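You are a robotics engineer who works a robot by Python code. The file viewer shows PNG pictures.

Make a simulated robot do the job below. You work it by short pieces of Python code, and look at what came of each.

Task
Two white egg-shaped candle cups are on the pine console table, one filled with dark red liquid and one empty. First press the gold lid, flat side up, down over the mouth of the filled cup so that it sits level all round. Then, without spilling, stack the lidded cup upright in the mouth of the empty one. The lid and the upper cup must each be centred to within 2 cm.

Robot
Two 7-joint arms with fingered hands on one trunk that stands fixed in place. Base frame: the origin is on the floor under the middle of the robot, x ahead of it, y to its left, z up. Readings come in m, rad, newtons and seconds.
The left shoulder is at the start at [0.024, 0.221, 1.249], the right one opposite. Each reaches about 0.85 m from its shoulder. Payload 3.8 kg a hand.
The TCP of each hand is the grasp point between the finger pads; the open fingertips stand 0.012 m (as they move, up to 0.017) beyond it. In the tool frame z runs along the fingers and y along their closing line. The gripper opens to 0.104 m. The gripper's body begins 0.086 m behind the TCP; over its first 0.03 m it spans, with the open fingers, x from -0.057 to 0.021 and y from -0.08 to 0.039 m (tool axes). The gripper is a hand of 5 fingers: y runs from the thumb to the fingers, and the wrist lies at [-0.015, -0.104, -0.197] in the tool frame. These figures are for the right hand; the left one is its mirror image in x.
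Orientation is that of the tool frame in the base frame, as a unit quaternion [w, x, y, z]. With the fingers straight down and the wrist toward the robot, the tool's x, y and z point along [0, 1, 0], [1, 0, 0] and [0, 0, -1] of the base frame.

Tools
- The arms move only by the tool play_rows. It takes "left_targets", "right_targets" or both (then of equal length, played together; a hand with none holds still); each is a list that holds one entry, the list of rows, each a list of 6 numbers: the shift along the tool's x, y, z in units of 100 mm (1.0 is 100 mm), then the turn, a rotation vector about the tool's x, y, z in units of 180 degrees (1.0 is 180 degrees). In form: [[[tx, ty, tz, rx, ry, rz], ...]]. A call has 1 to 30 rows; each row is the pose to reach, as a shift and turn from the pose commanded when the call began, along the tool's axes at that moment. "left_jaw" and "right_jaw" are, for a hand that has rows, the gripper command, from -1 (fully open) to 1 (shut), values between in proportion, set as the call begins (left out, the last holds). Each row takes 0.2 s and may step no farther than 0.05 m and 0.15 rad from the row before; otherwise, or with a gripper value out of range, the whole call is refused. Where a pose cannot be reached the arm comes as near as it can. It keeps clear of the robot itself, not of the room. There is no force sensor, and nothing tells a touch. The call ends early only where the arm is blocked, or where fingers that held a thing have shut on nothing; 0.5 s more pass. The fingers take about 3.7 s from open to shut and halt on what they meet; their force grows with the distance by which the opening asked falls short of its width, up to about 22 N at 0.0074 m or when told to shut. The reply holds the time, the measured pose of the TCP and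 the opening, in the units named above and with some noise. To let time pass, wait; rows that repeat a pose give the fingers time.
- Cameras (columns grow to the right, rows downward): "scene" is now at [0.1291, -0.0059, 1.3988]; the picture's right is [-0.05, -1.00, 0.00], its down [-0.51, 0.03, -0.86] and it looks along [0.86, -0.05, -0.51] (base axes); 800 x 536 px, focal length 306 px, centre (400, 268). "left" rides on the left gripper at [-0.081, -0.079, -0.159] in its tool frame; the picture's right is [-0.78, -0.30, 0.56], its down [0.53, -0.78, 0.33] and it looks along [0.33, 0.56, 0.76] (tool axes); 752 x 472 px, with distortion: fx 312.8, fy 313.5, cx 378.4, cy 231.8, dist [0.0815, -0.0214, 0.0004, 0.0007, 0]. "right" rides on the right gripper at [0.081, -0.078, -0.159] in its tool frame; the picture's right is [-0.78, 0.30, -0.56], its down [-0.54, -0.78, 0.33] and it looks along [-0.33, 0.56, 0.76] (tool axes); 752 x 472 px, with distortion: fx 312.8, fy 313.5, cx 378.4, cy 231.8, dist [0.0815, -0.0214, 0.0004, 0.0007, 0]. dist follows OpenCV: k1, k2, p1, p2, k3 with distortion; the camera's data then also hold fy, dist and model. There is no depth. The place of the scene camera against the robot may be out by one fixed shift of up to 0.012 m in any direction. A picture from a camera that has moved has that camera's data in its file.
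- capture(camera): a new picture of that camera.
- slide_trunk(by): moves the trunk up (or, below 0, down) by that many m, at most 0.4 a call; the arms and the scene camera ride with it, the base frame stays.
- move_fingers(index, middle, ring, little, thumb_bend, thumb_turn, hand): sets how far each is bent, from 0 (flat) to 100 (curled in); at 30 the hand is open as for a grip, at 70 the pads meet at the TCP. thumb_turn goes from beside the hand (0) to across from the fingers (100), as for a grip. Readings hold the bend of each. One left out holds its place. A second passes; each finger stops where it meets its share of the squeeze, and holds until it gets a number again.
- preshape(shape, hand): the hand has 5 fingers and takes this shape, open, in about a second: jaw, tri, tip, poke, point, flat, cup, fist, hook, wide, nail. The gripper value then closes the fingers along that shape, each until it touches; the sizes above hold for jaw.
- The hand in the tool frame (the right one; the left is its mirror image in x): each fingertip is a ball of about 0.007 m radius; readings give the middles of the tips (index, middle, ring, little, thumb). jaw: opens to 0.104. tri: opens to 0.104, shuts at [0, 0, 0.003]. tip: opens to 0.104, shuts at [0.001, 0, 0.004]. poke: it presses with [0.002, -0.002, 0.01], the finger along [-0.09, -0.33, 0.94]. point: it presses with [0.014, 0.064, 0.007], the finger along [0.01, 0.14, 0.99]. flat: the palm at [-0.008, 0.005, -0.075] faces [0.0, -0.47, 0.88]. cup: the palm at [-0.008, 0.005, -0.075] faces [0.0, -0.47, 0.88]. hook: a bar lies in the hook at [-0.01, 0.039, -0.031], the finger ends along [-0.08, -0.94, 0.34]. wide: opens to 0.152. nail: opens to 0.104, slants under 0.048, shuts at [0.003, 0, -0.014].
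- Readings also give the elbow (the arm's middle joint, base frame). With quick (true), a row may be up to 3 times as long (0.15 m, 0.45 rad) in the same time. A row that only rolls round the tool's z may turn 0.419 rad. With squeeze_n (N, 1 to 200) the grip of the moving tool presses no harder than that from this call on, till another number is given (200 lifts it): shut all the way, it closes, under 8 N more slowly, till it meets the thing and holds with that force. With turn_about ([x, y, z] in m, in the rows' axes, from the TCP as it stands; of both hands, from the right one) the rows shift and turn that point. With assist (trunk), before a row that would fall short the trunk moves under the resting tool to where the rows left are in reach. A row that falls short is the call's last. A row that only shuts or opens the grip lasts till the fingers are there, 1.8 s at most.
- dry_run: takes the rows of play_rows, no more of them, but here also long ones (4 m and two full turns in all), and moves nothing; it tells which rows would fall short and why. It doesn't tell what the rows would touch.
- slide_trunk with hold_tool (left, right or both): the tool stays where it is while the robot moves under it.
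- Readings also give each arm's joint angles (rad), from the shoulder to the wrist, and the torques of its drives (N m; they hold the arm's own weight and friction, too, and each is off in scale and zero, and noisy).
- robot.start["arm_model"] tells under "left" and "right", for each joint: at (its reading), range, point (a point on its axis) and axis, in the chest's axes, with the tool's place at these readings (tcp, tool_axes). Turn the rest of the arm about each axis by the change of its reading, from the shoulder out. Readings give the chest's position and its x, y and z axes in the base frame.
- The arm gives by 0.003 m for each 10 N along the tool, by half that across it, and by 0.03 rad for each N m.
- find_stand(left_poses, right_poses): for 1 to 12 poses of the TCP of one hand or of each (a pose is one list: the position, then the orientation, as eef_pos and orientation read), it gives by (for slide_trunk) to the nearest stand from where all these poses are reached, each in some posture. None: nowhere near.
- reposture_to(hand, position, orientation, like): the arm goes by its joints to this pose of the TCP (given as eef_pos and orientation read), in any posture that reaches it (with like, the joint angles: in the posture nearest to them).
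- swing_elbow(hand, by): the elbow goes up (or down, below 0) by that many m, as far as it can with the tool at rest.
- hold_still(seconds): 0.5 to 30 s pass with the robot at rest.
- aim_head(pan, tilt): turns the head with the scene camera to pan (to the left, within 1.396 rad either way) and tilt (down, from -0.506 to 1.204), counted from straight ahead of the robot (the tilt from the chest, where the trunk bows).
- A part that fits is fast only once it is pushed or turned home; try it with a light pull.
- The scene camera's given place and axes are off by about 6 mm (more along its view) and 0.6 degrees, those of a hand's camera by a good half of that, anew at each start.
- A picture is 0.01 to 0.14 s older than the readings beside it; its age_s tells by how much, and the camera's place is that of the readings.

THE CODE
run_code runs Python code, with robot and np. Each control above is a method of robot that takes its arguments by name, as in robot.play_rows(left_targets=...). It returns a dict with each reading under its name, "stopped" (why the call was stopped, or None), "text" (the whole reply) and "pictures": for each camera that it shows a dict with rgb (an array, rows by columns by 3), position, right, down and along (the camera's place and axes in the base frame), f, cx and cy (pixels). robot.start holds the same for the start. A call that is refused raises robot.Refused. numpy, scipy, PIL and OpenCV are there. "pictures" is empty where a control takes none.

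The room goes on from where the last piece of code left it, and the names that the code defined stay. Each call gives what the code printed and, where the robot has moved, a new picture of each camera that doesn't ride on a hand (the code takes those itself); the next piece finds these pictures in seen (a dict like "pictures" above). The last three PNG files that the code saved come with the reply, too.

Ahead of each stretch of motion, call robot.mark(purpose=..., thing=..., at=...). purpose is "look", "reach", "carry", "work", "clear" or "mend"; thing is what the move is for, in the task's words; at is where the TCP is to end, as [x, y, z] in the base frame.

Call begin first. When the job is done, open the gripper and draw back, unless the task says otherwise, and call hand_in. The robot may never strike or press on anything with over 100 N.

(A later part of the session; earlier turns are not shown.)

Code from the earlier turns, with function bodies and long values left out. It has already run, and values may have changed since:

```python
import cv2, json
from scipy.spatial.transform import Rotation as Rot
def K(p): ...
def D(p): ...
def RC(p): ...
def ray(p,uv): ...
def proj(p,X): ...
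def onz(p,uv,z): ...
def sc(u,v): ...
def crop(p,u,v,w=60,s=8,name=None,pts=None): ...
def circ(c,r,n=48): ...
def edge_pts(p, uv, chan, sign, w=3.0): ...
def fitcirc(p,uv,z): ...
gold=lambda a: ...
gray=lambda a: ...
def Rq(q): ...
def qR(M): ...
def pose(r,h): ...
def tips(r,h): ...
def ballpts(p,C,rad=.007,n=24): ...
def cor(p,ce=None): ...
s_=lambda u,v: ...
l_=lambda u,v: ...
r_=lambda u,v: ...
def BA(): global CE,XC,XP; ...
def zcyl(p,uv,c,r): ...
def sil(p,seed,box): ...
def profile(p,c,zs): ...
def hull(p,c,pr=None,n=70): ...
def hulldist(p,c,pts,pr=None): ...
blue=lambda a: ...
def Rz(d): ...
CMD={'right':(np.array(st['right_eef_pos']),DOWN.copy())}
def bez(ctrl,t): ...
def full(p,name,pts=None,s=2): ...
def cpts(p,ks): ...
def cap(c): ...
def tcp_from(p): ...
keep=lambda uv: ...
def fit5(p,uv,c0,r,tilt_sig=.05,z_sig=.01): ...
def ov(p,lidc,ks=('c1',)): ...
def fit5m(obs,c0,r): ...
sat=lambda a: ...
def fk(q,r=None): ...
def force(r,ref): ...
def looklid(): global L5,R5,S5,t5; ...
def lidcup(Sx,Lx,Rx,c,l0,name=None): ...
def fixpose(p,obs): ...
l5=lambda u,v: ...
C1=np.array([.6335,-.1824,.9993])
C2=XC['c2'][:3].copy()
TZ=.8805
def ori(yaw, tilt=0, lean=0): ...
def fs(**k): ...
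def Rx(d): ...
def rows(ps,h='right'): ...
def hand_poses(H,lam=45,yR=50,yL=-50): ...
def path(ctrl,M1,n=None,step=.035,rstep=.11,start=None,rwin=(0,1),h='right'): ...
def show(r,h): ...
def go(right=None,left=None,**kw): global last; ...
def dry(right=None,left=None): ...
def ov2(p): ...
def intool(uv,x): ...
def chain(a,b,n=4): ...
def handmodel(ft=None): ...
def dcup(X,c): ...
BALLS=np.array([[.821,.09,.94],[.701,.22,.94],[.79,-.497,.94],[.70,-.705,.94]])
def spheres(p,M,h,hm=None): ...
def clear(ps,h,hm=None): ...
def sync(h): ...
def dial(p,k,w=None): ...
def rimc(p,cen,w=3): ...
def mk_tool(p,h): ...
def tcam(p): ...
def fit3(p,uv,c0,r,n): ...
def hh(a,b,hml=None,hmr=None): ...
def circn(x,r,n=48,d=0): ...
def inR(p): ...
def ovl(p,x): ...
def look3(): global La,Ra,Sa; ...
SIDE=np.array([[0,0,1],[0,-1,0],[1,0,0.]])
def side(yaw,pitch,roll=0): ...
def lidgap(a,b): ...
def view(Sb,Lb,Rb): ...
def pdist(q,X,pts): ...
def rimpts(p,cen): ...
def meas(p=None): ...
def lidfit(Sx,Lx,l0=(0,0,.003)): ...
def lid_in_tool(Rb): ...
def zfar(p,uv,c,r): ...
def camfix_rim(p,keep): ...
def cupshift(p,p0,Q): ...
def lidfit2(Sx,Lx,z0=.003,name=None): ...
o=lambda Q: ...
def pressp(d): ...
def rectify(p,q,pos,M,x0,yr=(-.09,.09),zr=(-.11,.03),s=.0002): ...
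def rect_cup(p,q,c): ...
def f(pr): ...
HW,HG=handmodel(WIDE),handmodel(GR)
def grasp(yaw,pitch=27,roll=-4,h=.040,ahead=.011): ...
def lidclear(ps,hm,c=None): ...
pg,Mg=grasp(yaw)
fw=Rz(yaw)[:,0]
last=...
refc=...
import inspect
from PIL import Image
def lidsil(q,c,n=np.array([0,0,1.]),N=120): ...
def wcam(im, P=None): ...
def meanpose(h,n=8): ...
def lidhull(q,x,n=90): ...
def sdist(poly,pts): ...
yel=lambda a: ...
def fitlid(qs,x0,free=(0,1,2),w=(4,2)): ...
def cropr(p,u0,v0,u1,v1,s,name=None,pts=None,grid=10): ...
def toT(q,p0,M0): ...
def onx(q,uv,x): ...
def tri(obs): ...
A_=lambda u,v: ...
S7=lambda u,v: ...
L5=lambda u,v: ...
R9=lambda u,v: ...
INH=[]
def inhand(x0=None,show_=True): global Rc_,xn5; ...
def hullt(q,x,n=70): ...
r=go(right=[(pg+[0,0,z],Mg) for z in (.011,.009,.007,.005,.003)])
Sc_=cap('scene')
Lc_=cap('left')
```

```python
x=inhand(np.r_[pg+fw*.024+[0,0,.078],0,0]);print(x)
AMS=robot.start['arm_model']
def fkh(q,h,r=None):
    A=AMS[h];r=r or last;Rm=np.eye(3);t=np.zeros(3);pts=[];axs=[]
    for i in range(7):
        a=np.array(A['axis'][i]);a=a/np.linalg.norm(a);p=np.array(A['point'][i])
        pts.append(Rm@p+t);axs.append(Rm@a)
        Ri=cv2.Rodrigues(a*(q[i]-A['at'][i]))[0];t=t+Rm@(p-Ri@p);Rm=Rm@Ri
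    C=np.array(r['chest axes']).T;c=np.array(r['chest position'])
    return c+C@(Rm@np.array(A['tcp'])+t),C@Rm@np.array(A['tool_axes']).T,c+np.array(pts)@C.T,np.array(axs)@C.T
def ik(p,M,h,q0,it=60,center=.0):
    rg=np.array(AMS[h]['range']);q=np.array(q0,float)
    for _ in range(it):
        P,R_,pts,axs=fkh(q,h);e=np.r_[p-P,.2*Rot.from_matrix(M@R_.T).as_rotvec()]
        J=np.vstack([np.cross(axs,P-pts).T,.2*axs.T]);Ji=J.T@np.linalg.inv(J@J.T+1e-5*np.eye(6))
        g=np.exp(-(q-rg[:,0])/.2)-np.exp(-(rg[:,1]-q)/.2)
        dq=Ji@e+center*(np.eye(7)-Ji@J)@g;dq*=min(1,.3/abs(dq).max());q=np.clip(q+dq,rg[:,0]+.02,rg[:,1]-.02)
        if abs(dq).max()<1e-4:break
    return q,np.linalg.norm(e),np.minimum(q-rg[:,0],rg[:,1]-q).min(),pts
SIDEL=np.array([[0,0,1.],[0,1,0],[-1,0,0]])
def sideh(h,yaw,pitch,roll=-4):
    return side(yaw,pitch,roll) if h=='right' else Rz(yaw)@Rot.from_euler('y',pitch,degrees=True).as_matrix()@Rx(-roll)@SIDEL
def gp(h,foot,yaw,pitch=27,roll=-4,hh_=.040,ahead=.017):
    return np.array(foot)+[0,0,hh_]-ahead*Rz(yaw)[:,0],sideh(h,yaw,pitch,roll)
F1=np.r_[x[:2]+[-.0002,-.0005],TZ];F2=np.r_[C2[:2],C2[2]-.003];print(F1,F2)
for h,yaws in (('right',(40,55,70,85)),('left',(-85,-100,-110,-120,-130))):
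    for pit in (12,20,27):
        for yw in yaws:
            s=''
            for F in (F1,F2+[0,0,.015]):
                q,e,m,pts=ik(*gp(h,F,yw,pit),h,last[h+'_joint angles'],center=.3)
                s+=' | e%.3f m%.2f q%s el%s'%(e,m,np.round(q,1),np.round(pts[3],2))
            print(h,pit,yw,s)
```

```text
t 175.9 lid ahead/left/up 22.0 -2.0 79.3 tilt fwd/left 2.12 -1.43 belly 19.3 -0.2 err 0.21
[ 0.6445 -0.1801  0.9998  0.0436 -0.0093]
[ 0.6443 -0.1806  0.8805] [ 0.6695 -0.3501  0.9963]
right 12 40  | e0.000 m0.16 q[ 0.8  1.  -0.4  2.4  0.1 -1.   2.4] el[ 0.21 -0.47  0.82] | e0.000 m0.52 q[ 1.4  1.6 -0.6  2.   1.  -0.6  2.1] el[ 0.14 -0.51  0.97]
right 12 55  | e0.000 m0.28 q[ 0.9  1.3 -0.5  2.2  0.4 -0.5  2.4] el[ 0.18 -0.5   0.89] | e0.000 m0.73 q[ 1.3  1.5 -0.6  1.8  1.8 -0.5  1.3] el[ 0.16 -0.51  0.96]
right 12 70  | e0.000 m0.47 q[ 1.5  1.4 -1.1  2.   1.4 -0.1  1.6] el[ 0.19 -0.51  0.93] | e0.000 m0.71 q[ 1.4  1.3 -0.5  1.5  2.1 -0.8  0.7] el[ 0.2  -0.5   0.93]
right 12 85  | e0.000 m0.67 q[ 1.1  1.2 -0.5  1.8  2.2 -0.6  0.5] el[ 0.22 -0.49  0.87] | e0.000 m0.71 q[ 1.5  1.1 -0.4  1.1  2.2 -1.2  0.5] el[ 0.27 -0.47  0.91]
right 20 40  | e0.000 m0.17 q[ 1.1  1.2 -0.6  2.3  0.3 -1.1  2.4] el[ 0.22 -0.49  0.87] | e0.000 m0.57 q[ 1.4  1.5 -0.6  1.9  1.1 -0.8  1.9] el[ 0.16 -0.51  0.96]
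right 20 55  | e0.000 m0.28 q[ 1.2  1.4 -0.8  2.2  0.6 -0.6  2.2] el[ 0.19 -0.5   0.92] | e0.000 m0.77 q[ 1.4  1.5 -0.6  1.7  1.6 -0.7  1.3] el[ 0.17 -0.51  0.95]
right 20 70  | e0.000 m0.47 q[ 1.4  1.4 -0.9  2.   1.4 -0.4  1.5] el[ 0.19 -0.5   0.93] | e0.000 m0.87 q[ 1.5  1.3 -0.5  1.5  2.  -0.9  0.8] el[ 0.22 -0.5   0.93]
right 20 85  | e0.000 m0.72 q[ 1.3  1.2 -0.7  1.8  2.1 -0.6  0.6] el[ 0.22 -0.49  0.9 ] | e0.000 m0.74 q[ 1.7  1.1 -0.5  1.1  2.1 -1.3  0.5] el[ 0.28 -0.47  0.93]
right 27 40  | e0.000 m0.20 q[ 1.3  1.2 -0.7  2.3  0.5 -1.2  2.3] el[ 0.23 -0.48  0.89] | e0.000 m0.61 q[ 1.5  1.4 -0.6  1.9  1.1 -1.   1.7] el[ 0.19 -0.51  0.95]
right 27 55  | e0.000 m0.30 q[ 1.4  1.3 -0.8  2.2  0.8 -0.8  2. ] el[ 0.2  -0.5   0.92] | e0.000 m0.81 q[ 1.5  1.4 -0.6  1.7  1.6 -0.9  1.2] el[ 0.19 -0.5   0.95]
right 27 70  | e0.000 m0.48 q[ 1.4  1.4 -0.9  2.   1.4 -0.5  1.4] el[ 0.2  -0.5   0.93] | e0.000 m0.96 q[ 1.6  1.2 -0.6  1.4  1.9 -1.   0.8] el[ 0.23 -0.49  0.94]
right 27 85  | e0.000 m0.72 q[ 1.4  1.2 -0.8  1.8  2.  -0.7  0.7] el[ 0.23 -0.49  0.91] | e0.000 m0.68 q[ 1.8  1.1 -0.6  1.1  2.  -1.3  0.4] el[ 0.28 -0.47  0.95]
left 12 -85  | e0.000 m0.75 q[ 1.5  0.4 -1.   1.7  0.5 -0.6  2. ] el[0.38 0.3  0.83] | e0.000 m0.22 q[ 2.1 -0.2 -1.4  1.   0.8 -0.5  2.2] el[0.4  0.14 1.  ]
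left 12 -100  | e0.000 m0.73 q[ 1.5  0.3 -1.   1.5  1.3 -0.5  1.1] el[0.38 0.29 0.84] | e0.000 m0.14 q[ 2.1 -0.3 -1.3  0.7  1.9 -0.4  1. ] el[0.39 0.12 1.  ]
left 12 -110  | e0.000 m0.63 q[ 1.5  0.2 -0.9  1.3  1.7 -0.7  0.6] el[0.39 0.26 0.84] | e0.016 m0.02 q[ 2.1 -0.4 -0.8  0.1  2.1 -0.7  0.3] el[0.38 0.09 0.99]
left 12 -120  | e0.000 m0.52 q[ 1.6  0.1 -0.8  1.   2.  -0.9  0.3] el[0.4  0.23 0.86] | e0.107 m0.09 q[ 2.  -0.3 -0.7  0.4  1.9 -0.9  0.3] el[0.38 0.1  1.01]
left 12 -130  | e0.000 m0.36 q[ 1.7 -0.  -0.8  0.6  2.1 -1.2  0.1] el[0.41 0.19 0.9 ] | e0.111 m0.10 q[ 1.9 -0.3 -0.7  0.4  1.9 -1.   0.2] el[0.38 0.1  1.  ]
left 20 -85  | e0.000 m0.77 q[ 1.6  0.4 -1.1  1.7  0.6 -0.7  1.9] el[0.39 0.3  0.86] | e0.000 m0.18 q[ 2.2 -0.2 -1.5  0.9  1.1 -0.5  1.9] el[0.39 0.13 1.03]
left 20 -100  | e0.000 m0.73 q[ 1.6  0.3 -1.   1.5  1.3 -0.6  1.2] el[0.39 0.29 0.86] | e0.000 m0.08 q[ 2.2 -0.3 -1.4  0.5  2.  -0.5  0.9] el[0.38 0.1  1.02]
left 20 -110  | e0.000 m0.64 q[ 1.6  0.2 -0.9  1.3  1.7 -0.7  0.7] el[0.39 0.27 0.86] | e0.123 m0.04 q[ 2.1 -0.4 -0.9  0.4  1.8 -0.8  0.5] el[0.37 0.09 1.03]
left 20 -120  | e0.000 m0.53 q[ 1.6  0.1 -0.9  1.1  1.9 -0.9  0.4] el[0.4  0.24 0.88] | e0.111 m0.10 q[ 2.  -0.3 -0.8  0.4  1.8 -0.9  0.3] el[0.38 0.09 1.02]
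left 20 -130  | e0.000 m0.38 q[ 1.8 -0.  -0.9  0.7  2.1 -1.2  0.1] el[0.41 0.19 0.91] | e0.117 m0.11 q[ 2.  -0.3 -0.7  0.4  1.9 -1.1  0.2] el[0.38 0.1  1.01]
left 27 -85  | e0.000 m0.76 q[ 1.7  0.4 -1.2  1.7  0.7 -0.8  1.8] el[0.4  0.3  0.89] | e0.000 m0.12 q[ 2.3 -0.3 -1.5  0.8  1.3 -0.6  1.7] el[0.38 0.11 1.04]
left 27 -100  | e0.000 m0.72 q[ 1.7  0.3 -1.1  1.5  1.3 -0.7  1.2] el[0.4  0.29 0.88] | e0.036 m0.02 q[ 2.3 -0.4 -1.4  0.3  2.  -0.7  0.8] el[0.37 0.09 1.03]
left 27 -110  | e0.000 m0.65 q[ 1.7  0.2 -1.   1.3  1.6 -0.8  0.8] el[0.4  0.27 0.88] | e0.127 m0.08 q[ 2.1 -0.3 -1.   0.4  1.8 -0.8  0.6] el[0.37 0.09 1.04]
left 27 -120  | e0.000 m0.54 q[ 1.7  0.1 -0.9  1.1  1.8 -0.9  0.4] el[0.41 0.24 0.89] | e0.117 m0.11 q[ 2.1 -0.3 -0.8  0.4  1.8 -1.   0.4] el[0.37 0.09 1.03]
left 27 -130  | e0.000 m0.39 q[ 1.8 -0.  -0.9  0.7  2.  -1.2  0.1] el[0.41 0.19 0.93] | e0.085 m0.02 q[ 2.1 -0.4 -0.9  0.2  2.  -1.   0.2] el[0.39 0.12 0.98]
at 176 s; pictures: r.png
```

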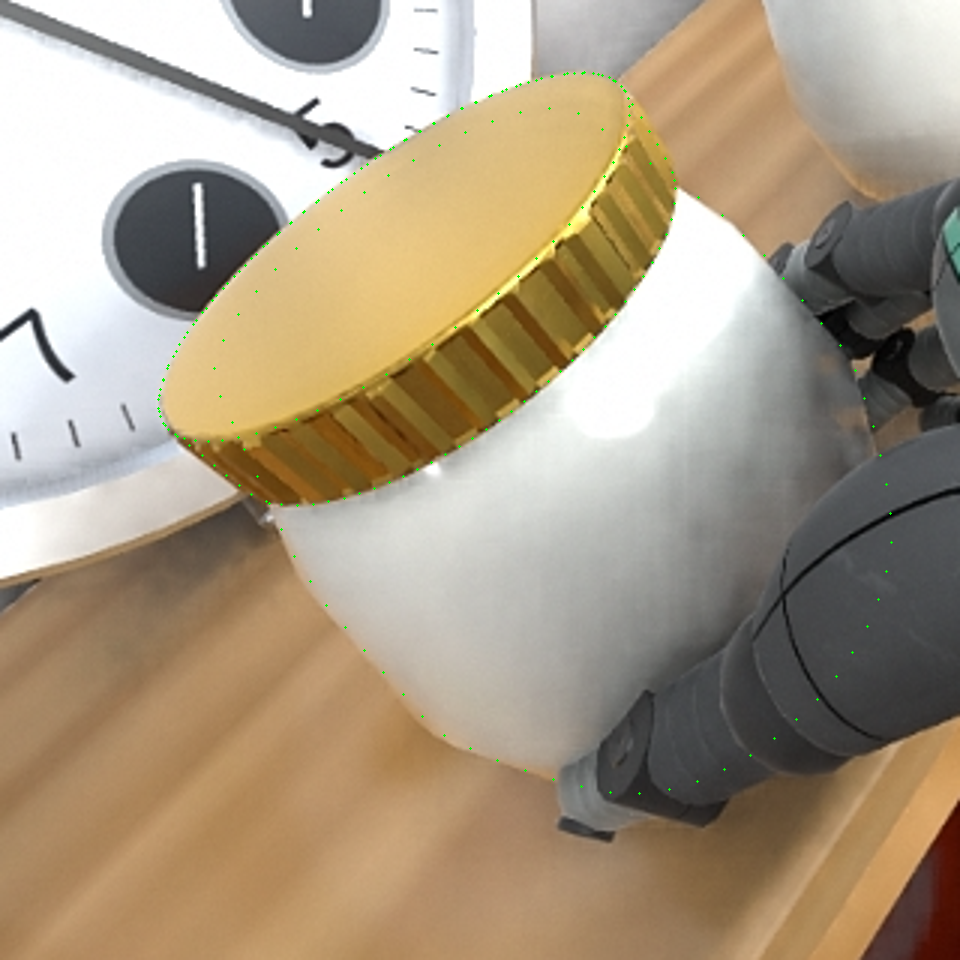

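```python
def hm2(w):
    # w: 0 = at the cup (opening 0.104), 1 = wide open
    I=lambda a,b:np.array(a,float)*(1-w)+np.array(b,float)*w
    def poly(P):
        s=[]
        for a,b in zip(P[:-1],P[1:]):s+=chain(np.array(a)/1e3,np.array(b)/1e3,4)
        return s
    s=poly([I([0,-59,2,8],[0,-84,-14,8]),I([0,-53,-20,9.5],[0,-65,-32,9.5]),I([0,-43,-50,12],[0,-48,-56,12]),[-2,-35,-68,17],[-5,-28,-85,16]])
    s+=poly([[6,24,-78,12],I([6,50,-37,9],[6,57,-46,9]),I([6,56,-12,8],[6,73,-25,8]),I([6,59,3,7],[6,82,-13,7])])
    s+=poly([[-11,28,-76,12],I([-11,61,-41,9],[-11,72,-54,9]),I([-11,65,-13,8],[-11,84,-29,8]),I([-11,59,4,7],[-11,83,-12,7])])
    s+=poly([[-28,25,-79,12],I([-28,56,-43,9],[-28,66,-55,9]),I([-28,61,-15,8],[-28,80,-31,8]),I([-28,60,0,7],[-28,84,-16,7])])
    s+=poly([[-46,19,-82,12],I([-44,38,-48,9],[-44,48,-58,9]),I([-44,48,-30,8],[-44,64,-45,8]),I([-43,57,-19,7],[-43,76,-36,7])])
    return np.vstack([np.array(s),HW[-22:]])
def hands(pr,pl,wr,wl):
    Xr,rr=spheres(*pr,'right',hm2(wr));Xl,rl=spheres(*pl,'left',hm2(wl))
    d=np.linalg.norm(Xr[:,None]-Xl[None],axis=2)-rr[:,None]-rl[None];i,j=np.unravel_index(d.argmin(),d.shape);return round(d.min(),4),int(i),int(j)
F1=np.array([.6390,-.1797,TZ]);C1=np.r_[F1[:2],C1[2]]
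for pit in (20,27):
  for yr in (50,57,65,72):
    print(pit,yr,clear([gp('right',F1,yr,pit,ahead=.019)],'right',hm2(.45)),hands(gp('right',F1,yr,pit,ahead=.019),gp('left',F1,yr-170,pit,ahead=.019),0,0),clear([gp('left',F1,yr-170,pit,ahead=.019)],'left',hm2(.6)))
print(CMD['left'][0],pose(last,'left')[0],np.degrees(Rot.from_matrix(CMD['left'][1].T@sideh('left',-110,27)).magnitude()))
```

```text
20 50 {'c1': 0.0082, 'c2': 0.0161, 'ball': 0.1948, 'clock': 0.1307, 'table': 0.0061} (np.float64(0.0107), 0, 0) {'c1': 0.0109, 'c2': 0.0963, 'ball': 0.0589, 'clock': 0.0764, 'table': 0.0072}
20 57 {'c1': 0.0082, 'c2': 0.0153, 'ball': 0.1906, 'clock': 0.1238, 'table': 0.0061} (np.float64(0.0107), 0, 0) {'c1': 0.0109, 'c2': 0.1054, 'ball': 0.0705, 'clock': 0.08, 'table': 0.0072}
20 65 {'c1': 0.0082, 'c2': 0.013, 'ball': 0.1879, 'clock': 0.1168, 'table': 0.0061} (np.float64(0.0107), 0, 0) {'c1': 0.0109, 'c2': 0.1157, 'ball': 0.0892, 'clock': 0.0847, 'table': 0.0072}
20 72 {'c1': 0.0082, 'c2': 0.003, 'ball': 0.1853, 'clock': 0.1115, 'table': 0.0061} (np.float64(0.0107), 0, 0) {'c1': 0.0109, 'c2': 0.1244, 'ball': 0.1108, 'clock': 0.0879, 'table': 0.0072}
27 50 {'c1': 0.0075, 'c2': 0.0167, 'ball': 0.1952, 'clock': 0.1298, 'table': 0.011} (np.float64(0.0118), 0, 0) {'c1': 0.0101, 'c2': 0.0948, 'ball': 0.0687, 'clock': 0.0765, 'table': 0.0123}
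27 57 {'c1': 0.0075, 'c2': 0.014, 'ball': 0.1911, 'clock': 0.123, 'table': 0.011} (np.float64(0.0118), 0, 0) {'c1': 0.0101, 'c2': 0.1039, 'ball': 0.0822, 'clock': 0.0807, 'table': 0.0123}
27 65 {'c1': 0.0075, 'c2': 0.0119, 'ball': 0.1871, 'clock': 0.1162, 'table': 0.011} (np.float64(0.0118), 0, 0) {'c1': 0.0101, 'c2': 0.1141, 'ball': 0.1002, 'clock': 0.0848, 'table': 0.0123}
27 72 {'c1': 0.0075, 'c2': 0.0009, 'ball': 0.1842, 'clock': 0.1111, 'table': 0.011} (np.float64(0.0118), 0, 0) {'c1': 0.0101, 'c2': 0.1228, 'ball': 0.1208, 'clock': 0.088, 'table': 0.0123}
[0.575 0.02  1.13 ] [0.5756 0.0195 1.1281] 95.85355595982064
at 176 s; pictures: none, as the robot has not moved
```

```python
PIT=22;YR=60;YL=-110
def pair(F,dy=0,ahead=.019,hh_=.040,back=0):
    return gp('right',F,YR+dy,PIT,ahead=ahead+back,hh_=hh_),gp('left',F,YL+dy,PIT,ahead=ahead+back,hh_=hh_)
up=np.array([0,0,1.])
for DY in (20,28,36):
    seq=[(pair(F1)[0],pair(F1+.02*up,back=.06)[1]),pair(F1),pair(F1+.135*up,DY*.3),pair((F1+F2)/2+(.135+.02)/2*up,DY*.65),pair(F2+.02*up,DY),pair(F2,DY),pair(F2,DY,back=.08)]
    print('DY',DY);dry(right=[s[0] for s in seq],left=[s[1] for s in seq])
    for h,i in (('right',0),('left',1)):
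        q,e,m,pts=ik(*seq[4][i],h,last[h+'_joint angles'],center=.3);print(h,np.round(q,2),round(m,2),np.round(pts[3],2))
```

```text
DY 20
every row is in reach
left fingertips at the last pose, as now bent (base frame): [[0.729, -0.257, 1.041], [0.73, -0.252, 1.025], [0.732, -0.242, 1.011], [0.73, -0.218, 1.004], [0.61, -0.25, 1.029]]
right fingertips at the last pose, as now bent (base frame): [[0.706, -0.451, 1.043], [0.699, -0.454, 1.026], [0.695, -0.464, 1.014], [0.694, -0.482, 1.005], [0.6, -0.435, 1.033]]
right [ 1.65  1.13 -0.55  1.22  2.02 -1.19  0.55] 0.82 [ 0.26 -0.48  0.93]
left [ 2.24 -0.24 -1.44  0.79  1.39 -0.52  1.6 ] 0.16 [0.39 0.12 1.03]
DY 28
every row is in reach
left fingertips at the last pose, as now bent (base frame): [[0.715, -0.25, 1.041], [0.716, -0.244, 1.025], [0.717, -0.235, 1.011], [0.711, -0.211, 1.004], [0.597, -0.259, 1.029]]
right fingertips at the last pose, as now bent (base frame): [[0.719, -0.445, 1.043], [0.714, -0.449, 1.026], [0.71, -0.46, 1.014], [0.713, -0.477, 1.005], [0.613, -0.444, 1.033]]
right [ 1.78  1.01 -0.6   0.99  2.06 -1.36  0.39] 0.64 [ 0.29 -0.46  0.95]
left [ 2.26 -0.23 -1.45  0.9   1.05 -0.62  2.  ] 0.17 [0.39 0.13 1.04]
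DY 36
right hand would fall short: row 7 (row 7: the arm is stretched; short by 0.044 m and 0.0 rad; no clear posture reaches the last pose from here; it does with the tool turned by [0.401, -0.087, -0.314] rad about the base axes; with assist the robot looks for a place from which the rows are in reach)
left fingertips at the last pose, as now bent (base frame): [[0.701, -0.245, 1.041], [0.701, -0.239, 1.025], [0.7, -0.23, 1.011], [0.691, -0.207, 1.004], [0.585, -0.271, 1.029]]
right fingertips at the last pose, as now bent (base frame): [[0.732, -0.437, 1.043], [0.727, -0.442, 1.026], [0.725, -0.453, 1.014], [0.73, -0.47, 1.005], [0.627, -0.451, 1.033]]
right [ 1.97  0.88 -0.72  0.67  2.1  -1.55  0.22] 0.46 [ 0.32 -0.43  0.97]
left [ 2.27 -0.26 -1.45  0.94  0.85 -0.77  2.24] 0.14 [0.38 0.12 1.04]
at 176 s; pictures: scene
```

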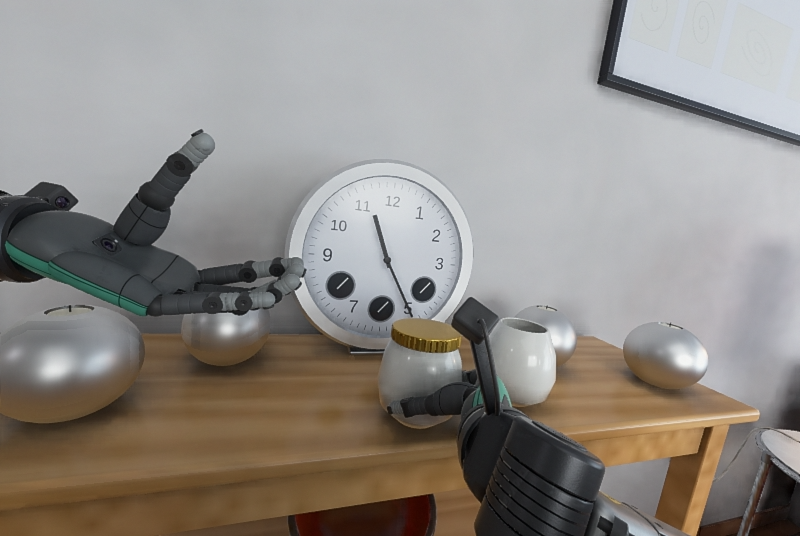

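```python
DY=25
ease=lambda u:.5*u+.25*(1-np.cos(np.pi*u))
p_low=pg+[0,0,-.0005]-fw*.001
Rp=[(p_low,Mg)]*7
pe,Me=pair(F1)[0]
for k in ease(np.arange(1,11)/10):
    p,M=gp('right',F1,22+(YR-22)*k,27+(PIT-27)*k,ahead=.019+.004*np.sin(np.pi*k))
    p=p+(1-k)*(p_low-gp('right',F1,22,27,ahead=.019)[0]);Rp.append((p,M))
pl,Ml=pair(F1+.012*up,back=.04)[1]
Lp=path([np.array([.63,-.02,1.05]),pl-Ml[:,2]*.05+[0,0,.01],pl],Ml,n=17,h='left',rwin=(0,.95))
print(clear(Rp[7:],'right',hm2(.5)),clear(Lp,'left',hm2(1)),min(hands(a,b,.5,1) for a,b in zip(Rp,Lp)))
def steps(ps,h):
    P=[CMD[h]]+list(ps);return max(np.linalg.norm(b[0]-a[0]) for a,b in zip(P,P[1:])),max(Rot.from_matrix(a[1].T@b[1]).magnitude() for a,b in zip(P,P[1:]))
print(steps(Rp,'right'),steps(Lp,'left'))
dry(right=Rp,left=Lp)
q=last['left_joint angles']
for p,M in Lp[::4]+[pair(F1)[1]]:
    q,e,m,pts=ik(p,M,'left',q);print(np.round(q,2),np.round(pts[3],2),np.round(pts[5],2))
```

```text
{'c1': 0.0082, 'c2': 0.0134, 'ball': 0.1886, 'clock': 0.1202, 'table': 0.0078} {'c1': 0.0449, 'c2': 0.155, 'ball': 0.0114, 'clock': 0.0572, 'table': 0.0236} (np.float64(0.0734), 0, 0)
(np.float64(0.0036400549446402117), 0.0851252425750426) (np.float64(0.020069401686551098), 0.12886166956697984)
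every row is in reach
left fingertips at the last pose, as now bent (base frame): [[0.712, -0.149, 0.938], [0.715, -0.145, 0.922], [0.72, -0.137, 0.907], [0.727, -0.113, 0.901], [0.603, -0.102, 0.926]]
right fingertips at the last pose, as now bent (base frame): [[0.679, -0.218, 0.927], [0.671, -0.219, 0.91], [0.664, -0.226, 0.898], [0.658, -0.243, 0.889], [0.585, -0.167, 0.917]]
[ 1.57  0.58 -0.54  1.6   2.19 -1.13  2.16] [0.36 0.37 0.88] [0.57 0.24 1.09]
[ 1.58  0.49 -0.58  1.46  2.06 -1.19  1.76] [0.38 0.34 0.87] [0.61 0.22 1.07]
[ 1.6   0.38 -0.64  1.32  1.88 -1.16  1.25] [0.39 0.31 0.87] [0.64 0.18 1.04]
[ 1.57  0.29 -0.71  1.29  1.69 -1.02  0.83] [0.39 0.29 0.86] [0.64 0.13 1.01]
[ 1.54  0.25 -0.77  1.33  1.58 -0.89  0.68] [0.39 0.27 0.85] [0.63 0.09 0.99]
[ 1.53  0.2  -0.83  1.35  1.51 -0.83  0.75] [0.39 0.26 0.85] [0.61 0.05 0.97]
at 176 s; pictures: scene
```

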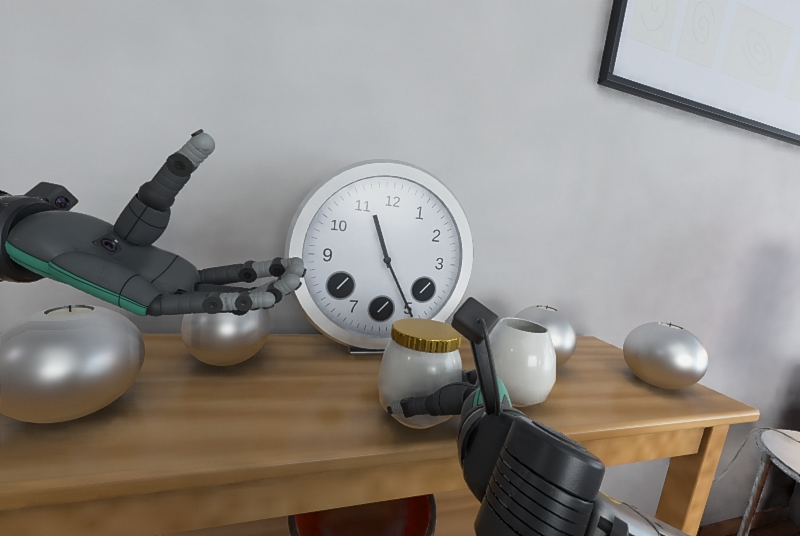

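```python
PIT=25
Rp=[(p_low,Mg)]*7
for k in ease(np.arange(1,11)/10):
    p,M=gp('right',F1,22+(YR-22)*k,27+(PIT-27)*k,ahead=.019+.003*np.sin(np.pi*k))
    p=p+(1-k)*(p_low-gp('right',F1,22,27,ahead=.019)[0]);Rp.append((p,M))
pl,Ml=pair(F1+.012*up,back=.025)[1]
Lp=path([np.array([.585,-.08,1.09]),pl+[.005,.025,.06],pl],Ml,n=17,h='left',rwin=(0,1))
print(clear(Rp[7:],'right',hm2(.5)),clear(Lp,'left',hm2(1)),min(hands(a,b,.5,1) for a,b in zip(Rp,Lp)))
def lidcl(ps,h,hm,c):
    o=9
    for p,M in ps:
        X,r=spheres(p,M,h,hm);d=np.hypot(np.maximum(np.linalg.norm(X[:,:2]-c[:2],axis=1)-.0445,0),np.maximum(abs(X[:,2]-c[2]+.0055)-.0075,0))-r;o=min(o,d.min())
    return round(o,4)
print(lidcl(Lp,'left',hm2(.5),C1),lidcl(Rp,'right',hm2(0),C1))
print(steps(Rp,'right'),steps(Lp,'left'))
dry(right=Rp,left=Lp)
q=last['left_joint angles']
for p,M in Lp[::2]+[pair(F1)[1]]:
    q,e,m,pts=ik(p,M,'left',q);X=np.linspace(pts[3],pts[5],20)
    print(np.round(pts[5],2),'ball',round(np.linalg.norm(X[:,None]-BALLS,axis=2).min()-.06,3),'table',round(np.hypot(np.maximum(.585-X[:,0],0),np.maximum(X[:,2]-TZ,0)).min(),3))
seq=[pair(F1),pair(F1+.135*up,DY*.3),pair((F1+F2)/2+(.135+.02)/2*up,DY*.65),pair(F2+.02*up,DY),pair(F2,DY),pair(F2,DY,back=.08)]
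dry(right=[s[0] for s in seq],left=[s[1] for s in seq])
P,R_,pts,axs=fkh(last['right_joint angles'],'right');print(proj(cor(Sc_),pts[5]),np.linalg.norm(pts[5]-Sc_['position']),(pts[5]-Sc_['position'])@Sc_['along'])
```

```text
{'c1': 0.0081, 'c2': 0.013, 'ball': 0.1889, 'clock': 0.1199, 'table': 0.0099} {'c1': 0.031, 'c2': 0.1394, 'ball': 0.0549, 'clock': 0.0653, 'table': 0.0261} (np.float64(0.0589), 0, 0)
0.0241 0.0344
(np.float64(0.0036400549446402117), 0.08451495864696269) (np.float64(0.02075574391453201), 0.12477830054477047)
every row is in reach
left fingertips at the last pose, as now bent (base frame): [[0.707, -0.164, 0.937], [0.71, -0.158, 0.922], [0.716, -0.15, 0.908], [0.722, -0.126, 0.902], [0.598, -0.116, 0.926]]
right fingertips at the last pose, as now bent (base frame): [[0.679, -0.217, 0.927], [0.671, -0.219, 0.91], [0.663, -0.227, 0.899], [0.657, -0.244, 0.891], [0.585, -0.167, 0.917]]
[0.57 0.23 1.1 ] ball 0.143 table 0.159
[0.58 0.21 1.09] ball 0.134 table 0.153
[0.59 0.19 1.09] ball 0.124 table 0.145
[0.61 0.16 1.08] ball 0.113 table 0.135
[0.62 0.14 1.07] ball 0.103 table 0.124
[0.63 0.12 1.05] ball 0.098 table 0.112
[0.63 0.1  1.03] ball 0.097 table 0.1
[0.63 0.08 1.01] ball 0.1 table 0.089
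[0.62 0.07 1.  ] ball 0.106 table 0.081
[0.61 0.05 0.98] ball 0.124 table 0.076
every row is in reach
left fingertips at the last pose, as now bent (base frame): [[0.721, -0.253, 1.041], [0.721, -0.246, 1.025], [0.722, -0.236, 1.011], [0.718, -0.212, 1.006], [0.602, -0.256, 1.029]]
right fingertips at the last pose, as now bent (base frame): [[0.714, -0.447, 1.043], [0.708, -0.452, 1.026], [0.704, -0.463, 1.015], [0.706, -0.481, 1.007], [0.608, -0.441, 1.033]]
[[541.0017 500.9153]] 0.22769833357497118 0.1726611240505029
at 176 s; pictures: scene
```

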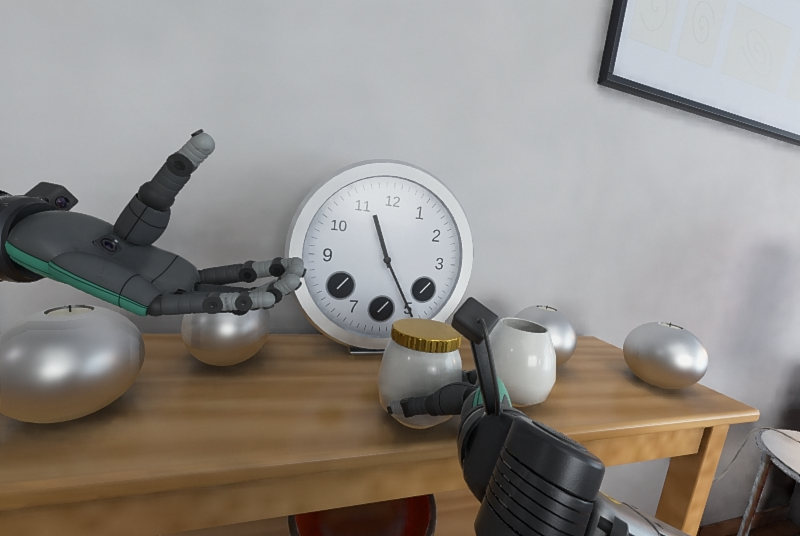

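```python
robot.mark(purpose='mend',thing='lidded cup',at=list(p_low))
r=go(right=[(pg+[0,0,.0012]-fw*.0005,Mg),(p_low,Mg)])
robot.mark(purpose='reach',thing='lidded cup',at=list(pl))
last=robot.preshape(shape='wide',hand='left')
r=go(right=Rp,left=Lp,right_jaw=-.70,left_jaw=-.80,squeeze_n=200)
Sc_=cap('scene');Lc_=cap('left');Rc_=cap('right')
print(r['right_fingertips'],r['left_fingertips'])
x0=np.r_[C1+[0,0,.002],0,0]
for im,nm in ((Lc_,'l.png'),(Rc_,'r.png')):
    q=wcam(im,CMD[im['name']]);full(q,nm,np.vstack([lidhull(q,x0),hullt(q,x0)]))
```

```text
right t 176.6 stopped None pos [ 0.6202 -0.1872  0.9219] err mm [-2.2 -0.3  1.9] rot [-0.     -0.007  -0.0002] open 0.0901 
 bend [35.0, 39.0, 42.0, 43.0, 33.0, 98.0] q [1.478, 0.967, -0.939, 2.34, 0.248, -1.686, 2.473] 
 tq [10.03, 3.04, 5.77, 0.54, -1.14, 0.32, 0.04] elbow [0.293, -0.449, 0.8822] chest [0.0827, 0.0001, 0.9687]
right t 181.3 stopped None pos [ 0.6288 -0.1959  0.9195] err mm [-0.7  0.3 -1. ] rot [-0.0007  0.0001  0.0003] open 0.1228 
 bend [20.0, 23.0, 22.0, 14.0, 0.0, 100.0] q [1.346, 1.403, -0.81, 2.19, 0.899, -0.607, 1.944] 
 tq [9.08, 5.26, 7.88, 0.8, -0.56, 1.01, -0.09] elbow [0.1889, -0.5054, 0.9293] chest [0.0834, -0.0001, 0.9682]
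left t 181.3 stopped None pos [ 0.6521 -0.1373  0.9286] err mm [-1.9  1.1 -3.9] rot [ 0.0057 -0.0012  0.0019] open 0.137 
 bend [21.0, 21.0, 18.0, 9.0, 0.0, 100.0] q [1.58, 0.26, -0.841, 1.351, 1.545, -0.878, 0.738] 
 tq [22.77, 0.6, 6.74, 8.66, 0.62, 0.68, 0.11] elbow [0.3943, 0.2756, 0.8609] chest [0.0834, -0.0001, 0.9682]
[[0.0063, 0.0716, -0.0026], [-0.0112, 0.0717, -0.0026], [-0.0282, 0.0718, -0.0068], [-0.0431, 0.069, -0.0281], [0.0, -0.072, -0.0064]] [[-0.0051, 0.0751, -0.008], [0.0107, 0.0748, -0.0059], [0.0274, 0.0755, -0.0106], [0.0441, 0.0716, -0.0313], [0.0005, -0.076, -0.007]]
at 183 s; pictures: scene, l.png, r.png
```

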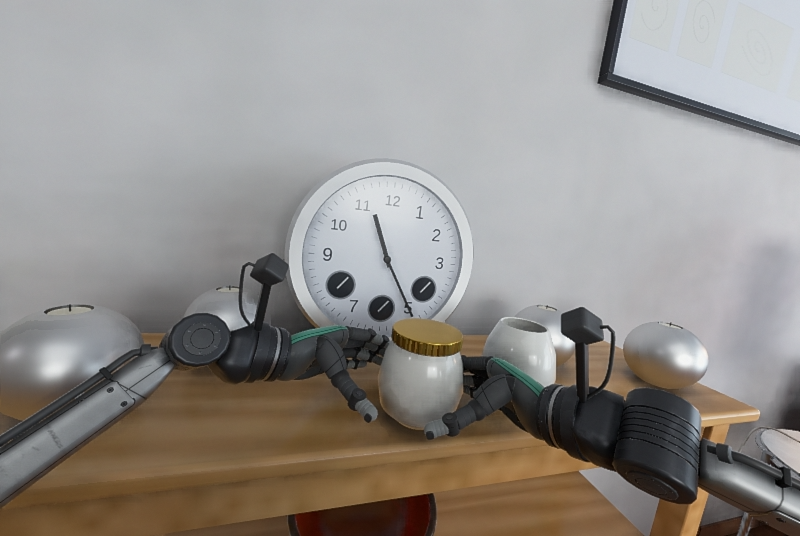

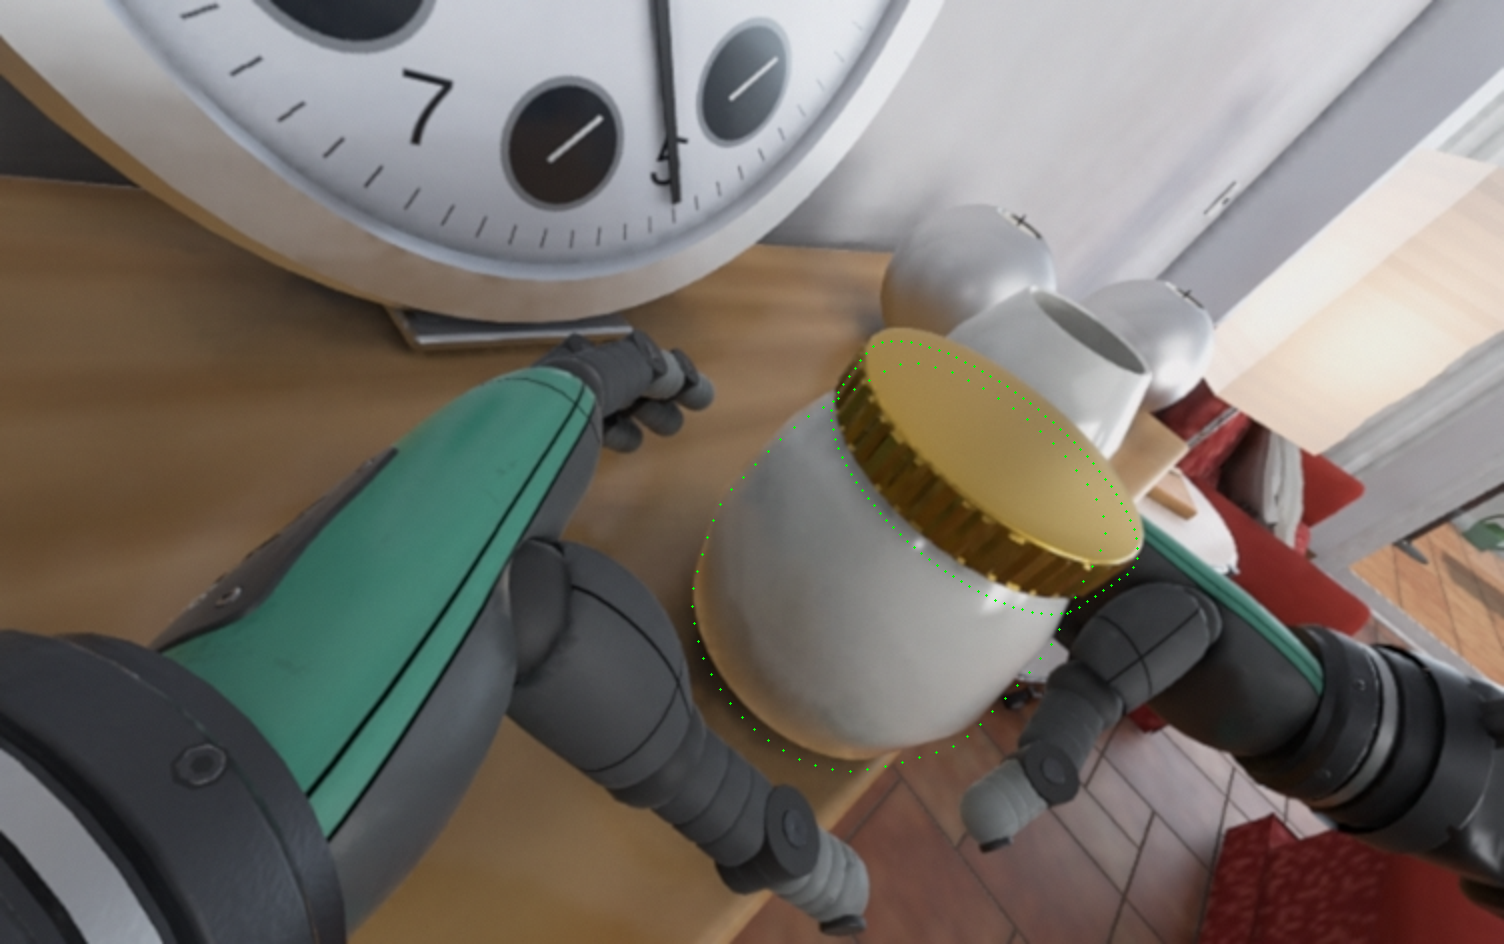

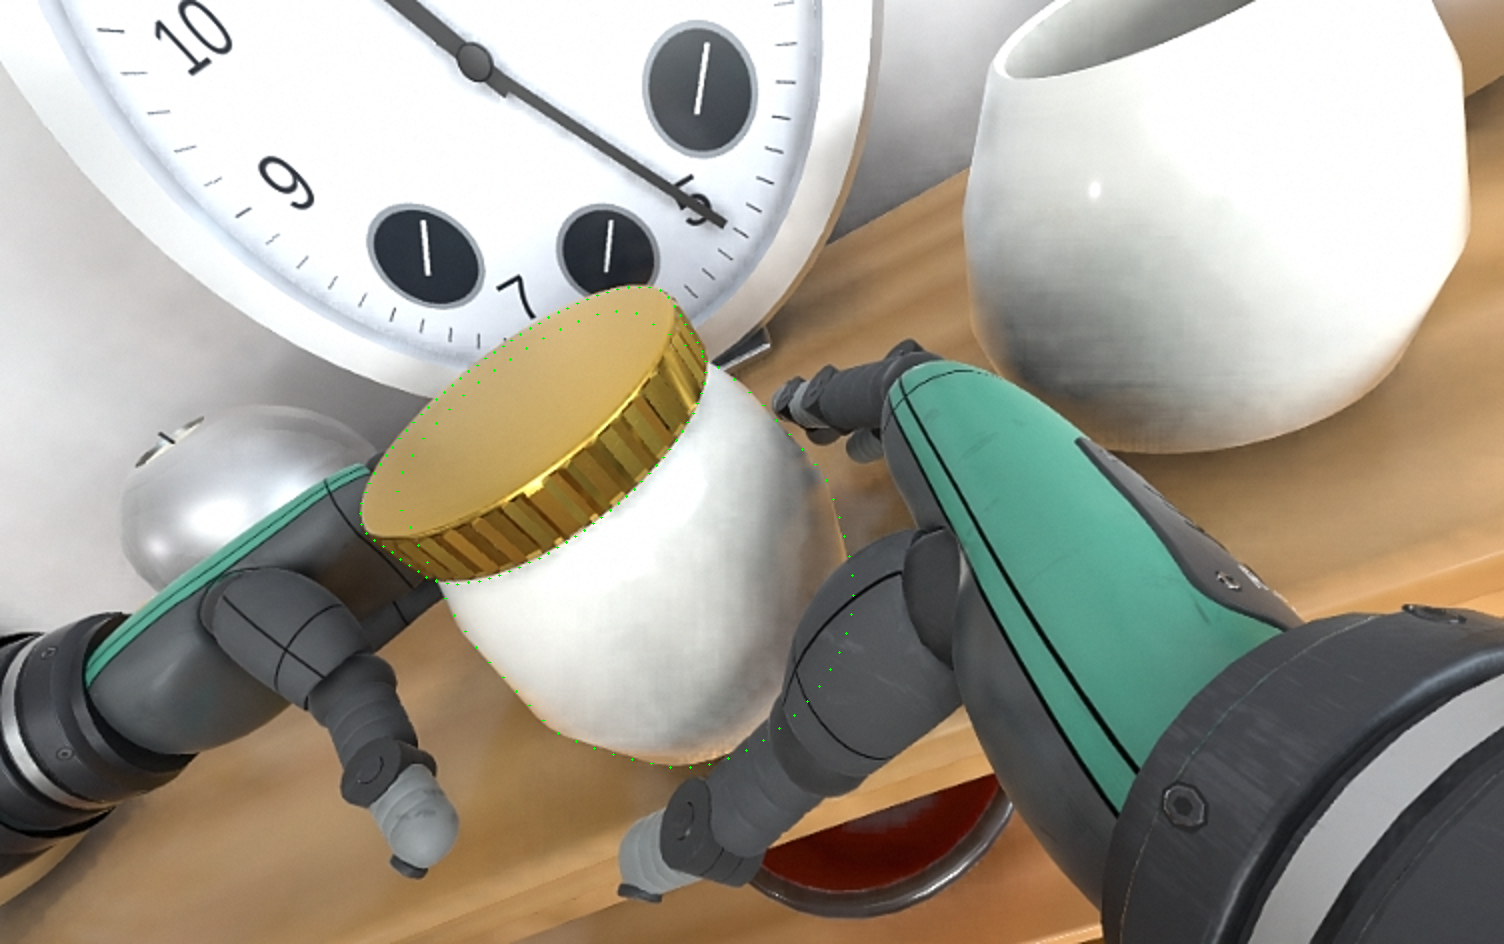

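```python
XH={}
def inh(h,x0=None,w=(6,4)):
    # lid pose in the hand's own level frame (x ahead, y left, z up, origin TCP)
    im=cap(h);q=wcam(im,(np.zeros(3),sideh(h,0,PIT)))
    x=XH[h] if x0 is None else x0
    best=None
    for d in ([0,0,0],[.003,0,0],[-.003,0,0],[0,0,-.003],[0,0,.003]):
        y,e=fitlid([q],x+np.r_[d,0,0],(0,1,2),w=w);y,e=fitlid([q],y,range(5),(3,2))
        E=edge_pts(q,lidhull(q,y),yel,-1,4);e=np.mean(np.minimum(abs(sdist(lidhull(q,y,300),E)),2))
        if best is None or e<best[1]:best=(y,e)
        if e<.45:break
    x,e=best;XH[h]=x;n=np.array([x[3],x[4],1.]);n/=np.linalg.norm(n);b=x[:3]-n*.0737;f=x[:3]-n*.1207
    print(h,'t',im['r']['time'],'belly ahead/left %.1f %.1f'%(b[0]*1e3,b[1]*1e3),'tcp above foot %.1f'%(-f[2]*1e3),'tilt fwd/left %.2f %.2f'%tuple(np.degrees(n[:2])),'err %.2f'%e)
    u,v=proj(q,b+[0,0,.025])[0]
    return crop(q,u,v,160,3,None,np.vstack([lidhull(q,x),hullt(q,x)])),im
def levelR(h,M):return M@sideh(h,0,PIT).T
def guess(h):
    p,M=pose(last,h);return np.r_[levelR(h,M).T@(C1+[0,0,.002]-p),0,0]
def both(x0=None):
    global Lc_,Rc_,Sc_
    a,Lc_=inh('left',guess('left') if x0 else None);b,Rc_=inh('right',guess('right') if x0 else None);Sc_=cap('scene')
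    Image.fromarray(np.hstack([a,b])).save('a.png');out={}
    for h in ('left','right'):
        for nm,(p,M) in (('read',pose(Sc_['r'],h)),('cmd',CMD[h])):
            L=levelR(h,M);x=XH[h];n=L@np.r_[x[3:],1];n/=np.linalg.norm(n);t=p+L@x[:3];out[h,nm]=(t-n*.1207,n)
            print(' ',h,nm,'lid',np.round(t,4),'foot',np.round(t-n*.1207,4),'tilt',np.round(np.degrees(n[:2]),2))
    return out
o=both(1)
print(pose(Sc_['r'],'left')[0]-CMD['left'][0],Sc_['r']['time'])
```

```text
left t 181.3 belly ahead/left 46.5 3.4 tcp above foot 49.4 tilt fwd/left -0.40 0.11 err 0.66
right t 181.3 belly ahead/left 17.9 0.8 tcp above foot 38.8 tilt fwd/left -0.03 -0.38 err 0.51
  left read lid [ 0.6396 -0.1822  0.9996] foot [ 0.6393 -0.1822  0.8789] tilt [0.17 0.01]
  left cmd lid [ 0.6416 -0.1828  1.0038] foot [ 0.6411 -0.1835  0.8831] tilt [0.24 0.34]
  right read lid [ 0.6374 -0.1802  1.0014] foot [ 0.6368 -0.1799  0.8807] tilt [ 0.32 -0.17]
  right cmd lid [ 0.6381 -0.1806  1.0024] foot [ 0.6375 -0.1801  0.8817] tilt [ 0.31 -0.21]
[-0.0019  0.0011 -0.0039] 181.3
at 189 s; pictures: a.png
```

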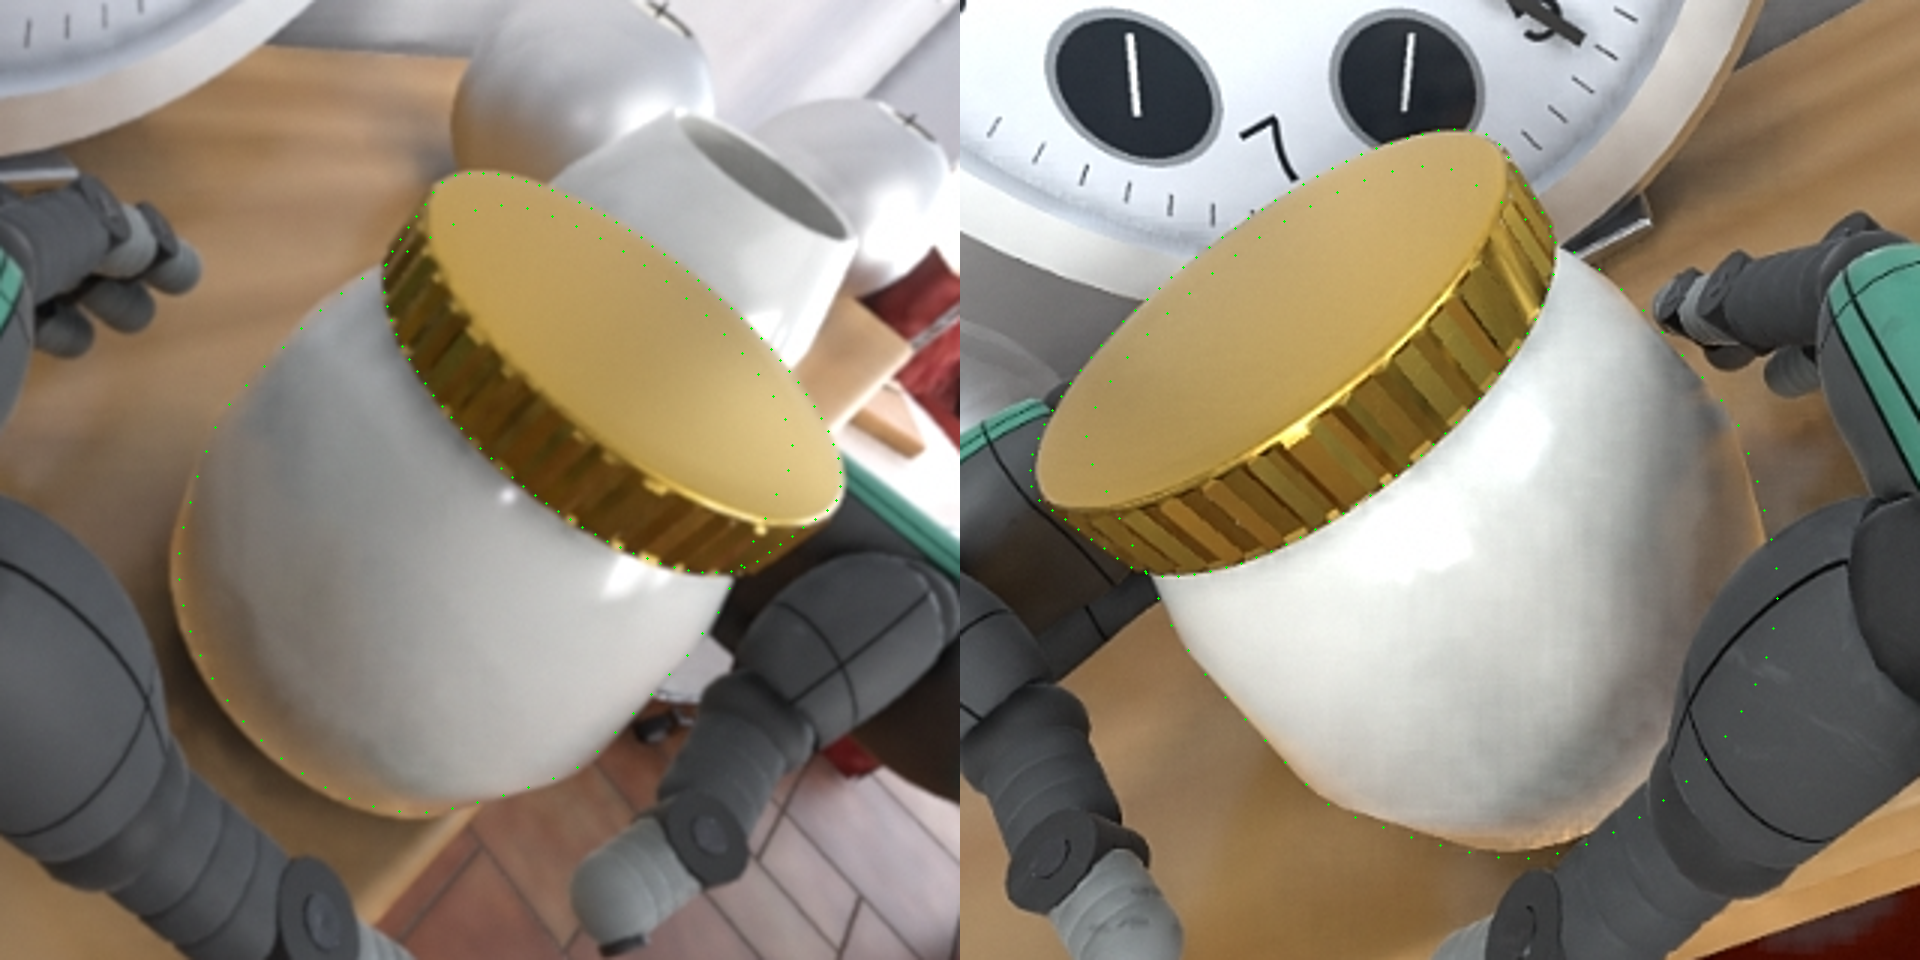

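```python
def inh(h,x0=None,w=(6,4),im=None):
    q=wcam(im,(np.zeros(3),sideh(h,0,PIT)))
    x=XH[h] if x0 is None else x0
    best=None
    for d in ([0,0,0],[.003,0,0],[-.003,0,0],[0,0,-.003],[0,0,.003],[0,.003,0],[0,-.003,0]):
        y,e=fitlid([q],x+np.r_[d,0,0],(0,1,2),w=w);y,e=fitlid([q],y,range(5),(3,2))
        E=edge_pts(q,lidhull(q,y),yel,-1,4);e=np.mean(np.minimum(abs(sdist(lidhull(q,y,300),E)),2))
        if best is None or e<best[1]:best=(y,e)
        if e<.5:break
    x,e=best;XH[h]=x;n=np.array([x[3],x[4],1.]);n/=np.linalg.norm(n);b=x[:3]-n*.0737;f=x[:3]-n*.1207
    print(h,'t',im['r']['time'],'belly ahead/left %.1f %.1f'%(b[0]*1e3,b[1]*1e3),'tcp above foot %.1f'%(-f[2]*1e3),'tilt fwd/left %.2f %.2f'%tuple(np.degrees(n[:2])),'err %.2f'%e)
    u,v=proj(q,b+[0,0,.015])[0]
    return crop(q,u,v,160,3,None,np.vstack([lidhull(q,x),hullt(q,x)]))
def both(x0=None):
    global Lc_,Rc_,Sc_
    Lc_=cap('left');Rc_=cap('right');Sc_=cap('scene')
    a=inh('left',guess('left') if x0 else None,im=Lc_);b=inh('right',guess('right') if x0 else None,im=Rc_)
    Image.fromarray(np.hstack([a,b])).save('a.png');out={}
    for h in ('left','right'):
        p,M=pose(Sc_['r'],h)
        L=levelR(h,M);x=XH[h];n=L@np.r_[x[3:],1];n/=np.linalg.norm(n);t=p+L@x[:3];out[h]=(t-n*.1207,n)
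        print(' ',h,'lid',np.round(t,4),'foot',np.round(t-n*.1207,4),'tilt',np.round(np.degrees(n[:2]),2))
    return out
pl2=CMD['left'][0]+Rz(YL)@np.array([.0275,.0042,-.0095])
Lp=path([CMD['left'][0]+Rz(YL)@np.array([.012,.0042,-.008]),pl2],Ml,n=5,h='left')
print(hands(CMD['right'],(pl2,Ml),0,0))
robot.mark(purpose='reach',thing='lidded cup',at=list(pl2))
r=go(left=Lp,right=[CMD['right']]*5,left_jaw=-.62,right_jaw=-.62)
o=both(1);ref2=r
```

```text
(np.float64(0.0098), 0, 0)
right t 191.4 stopped None pos [ 0.6288 -0.196   0.9196] err mm [-0.7  0.2 -0.9] rot [-0.0012  0.0011 -0.0006] open 0.1185 
 bend [24.0, 25.0, 24.0, 18.0, 1.0, 98.0] q [1.346, 1.403, -0.81, 2.192, 0.895, -0.609, 1.948] 
 tq [8.84, 5.05, 7.75, 0.48, -0.59, 1.02, -0.01] elbow [0.1889, -0.5054, 0.9293] chest [0.0834, -0.0, 0.9682]
left t 191.4 stopped None pos [ 0.6491 -0.1649  0.9211] err mm [ 0.5  0.7 -1.9] rot [0.0041 0.001  0.0022] open 0.1219 
 bend [25.0, 25.0, 24.0, 19.0, 0.0, 99.0] q [1.578, 0.204, -0.871, 1.328, 1.497, -0.841, 0.766] 
 tq [22.26, -0.86, 6.87, 8.52, 0.58, 0.73, 0.11] elbow [0.3962, 0.2606, 0.8573] chest [0.0834, -0.0, 0.9682]
left t 191.4 belly ahead/left 18.5 -2.0 tcp above foot 40.0 tilt fwd/left -0.51 -0.15 err 0.73
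right t 191.4 belly ahead/left 18.4 -0.4 tcp above foot 39.3 tilt fwd/left 0.01 0.03 err 0.65
  left lid [ 0.641  -0.1813  1.0018] foot [ 0.6408 -0.1819  0.8811] tilt [0.1  0.29]
  right lid [ 0.6384 -0.1802  1.001 ] foot [ 0.6383 -0.1804  0.8803] tilt [0.04 0.09]
at 191 s; pictures: scene, a.png
```

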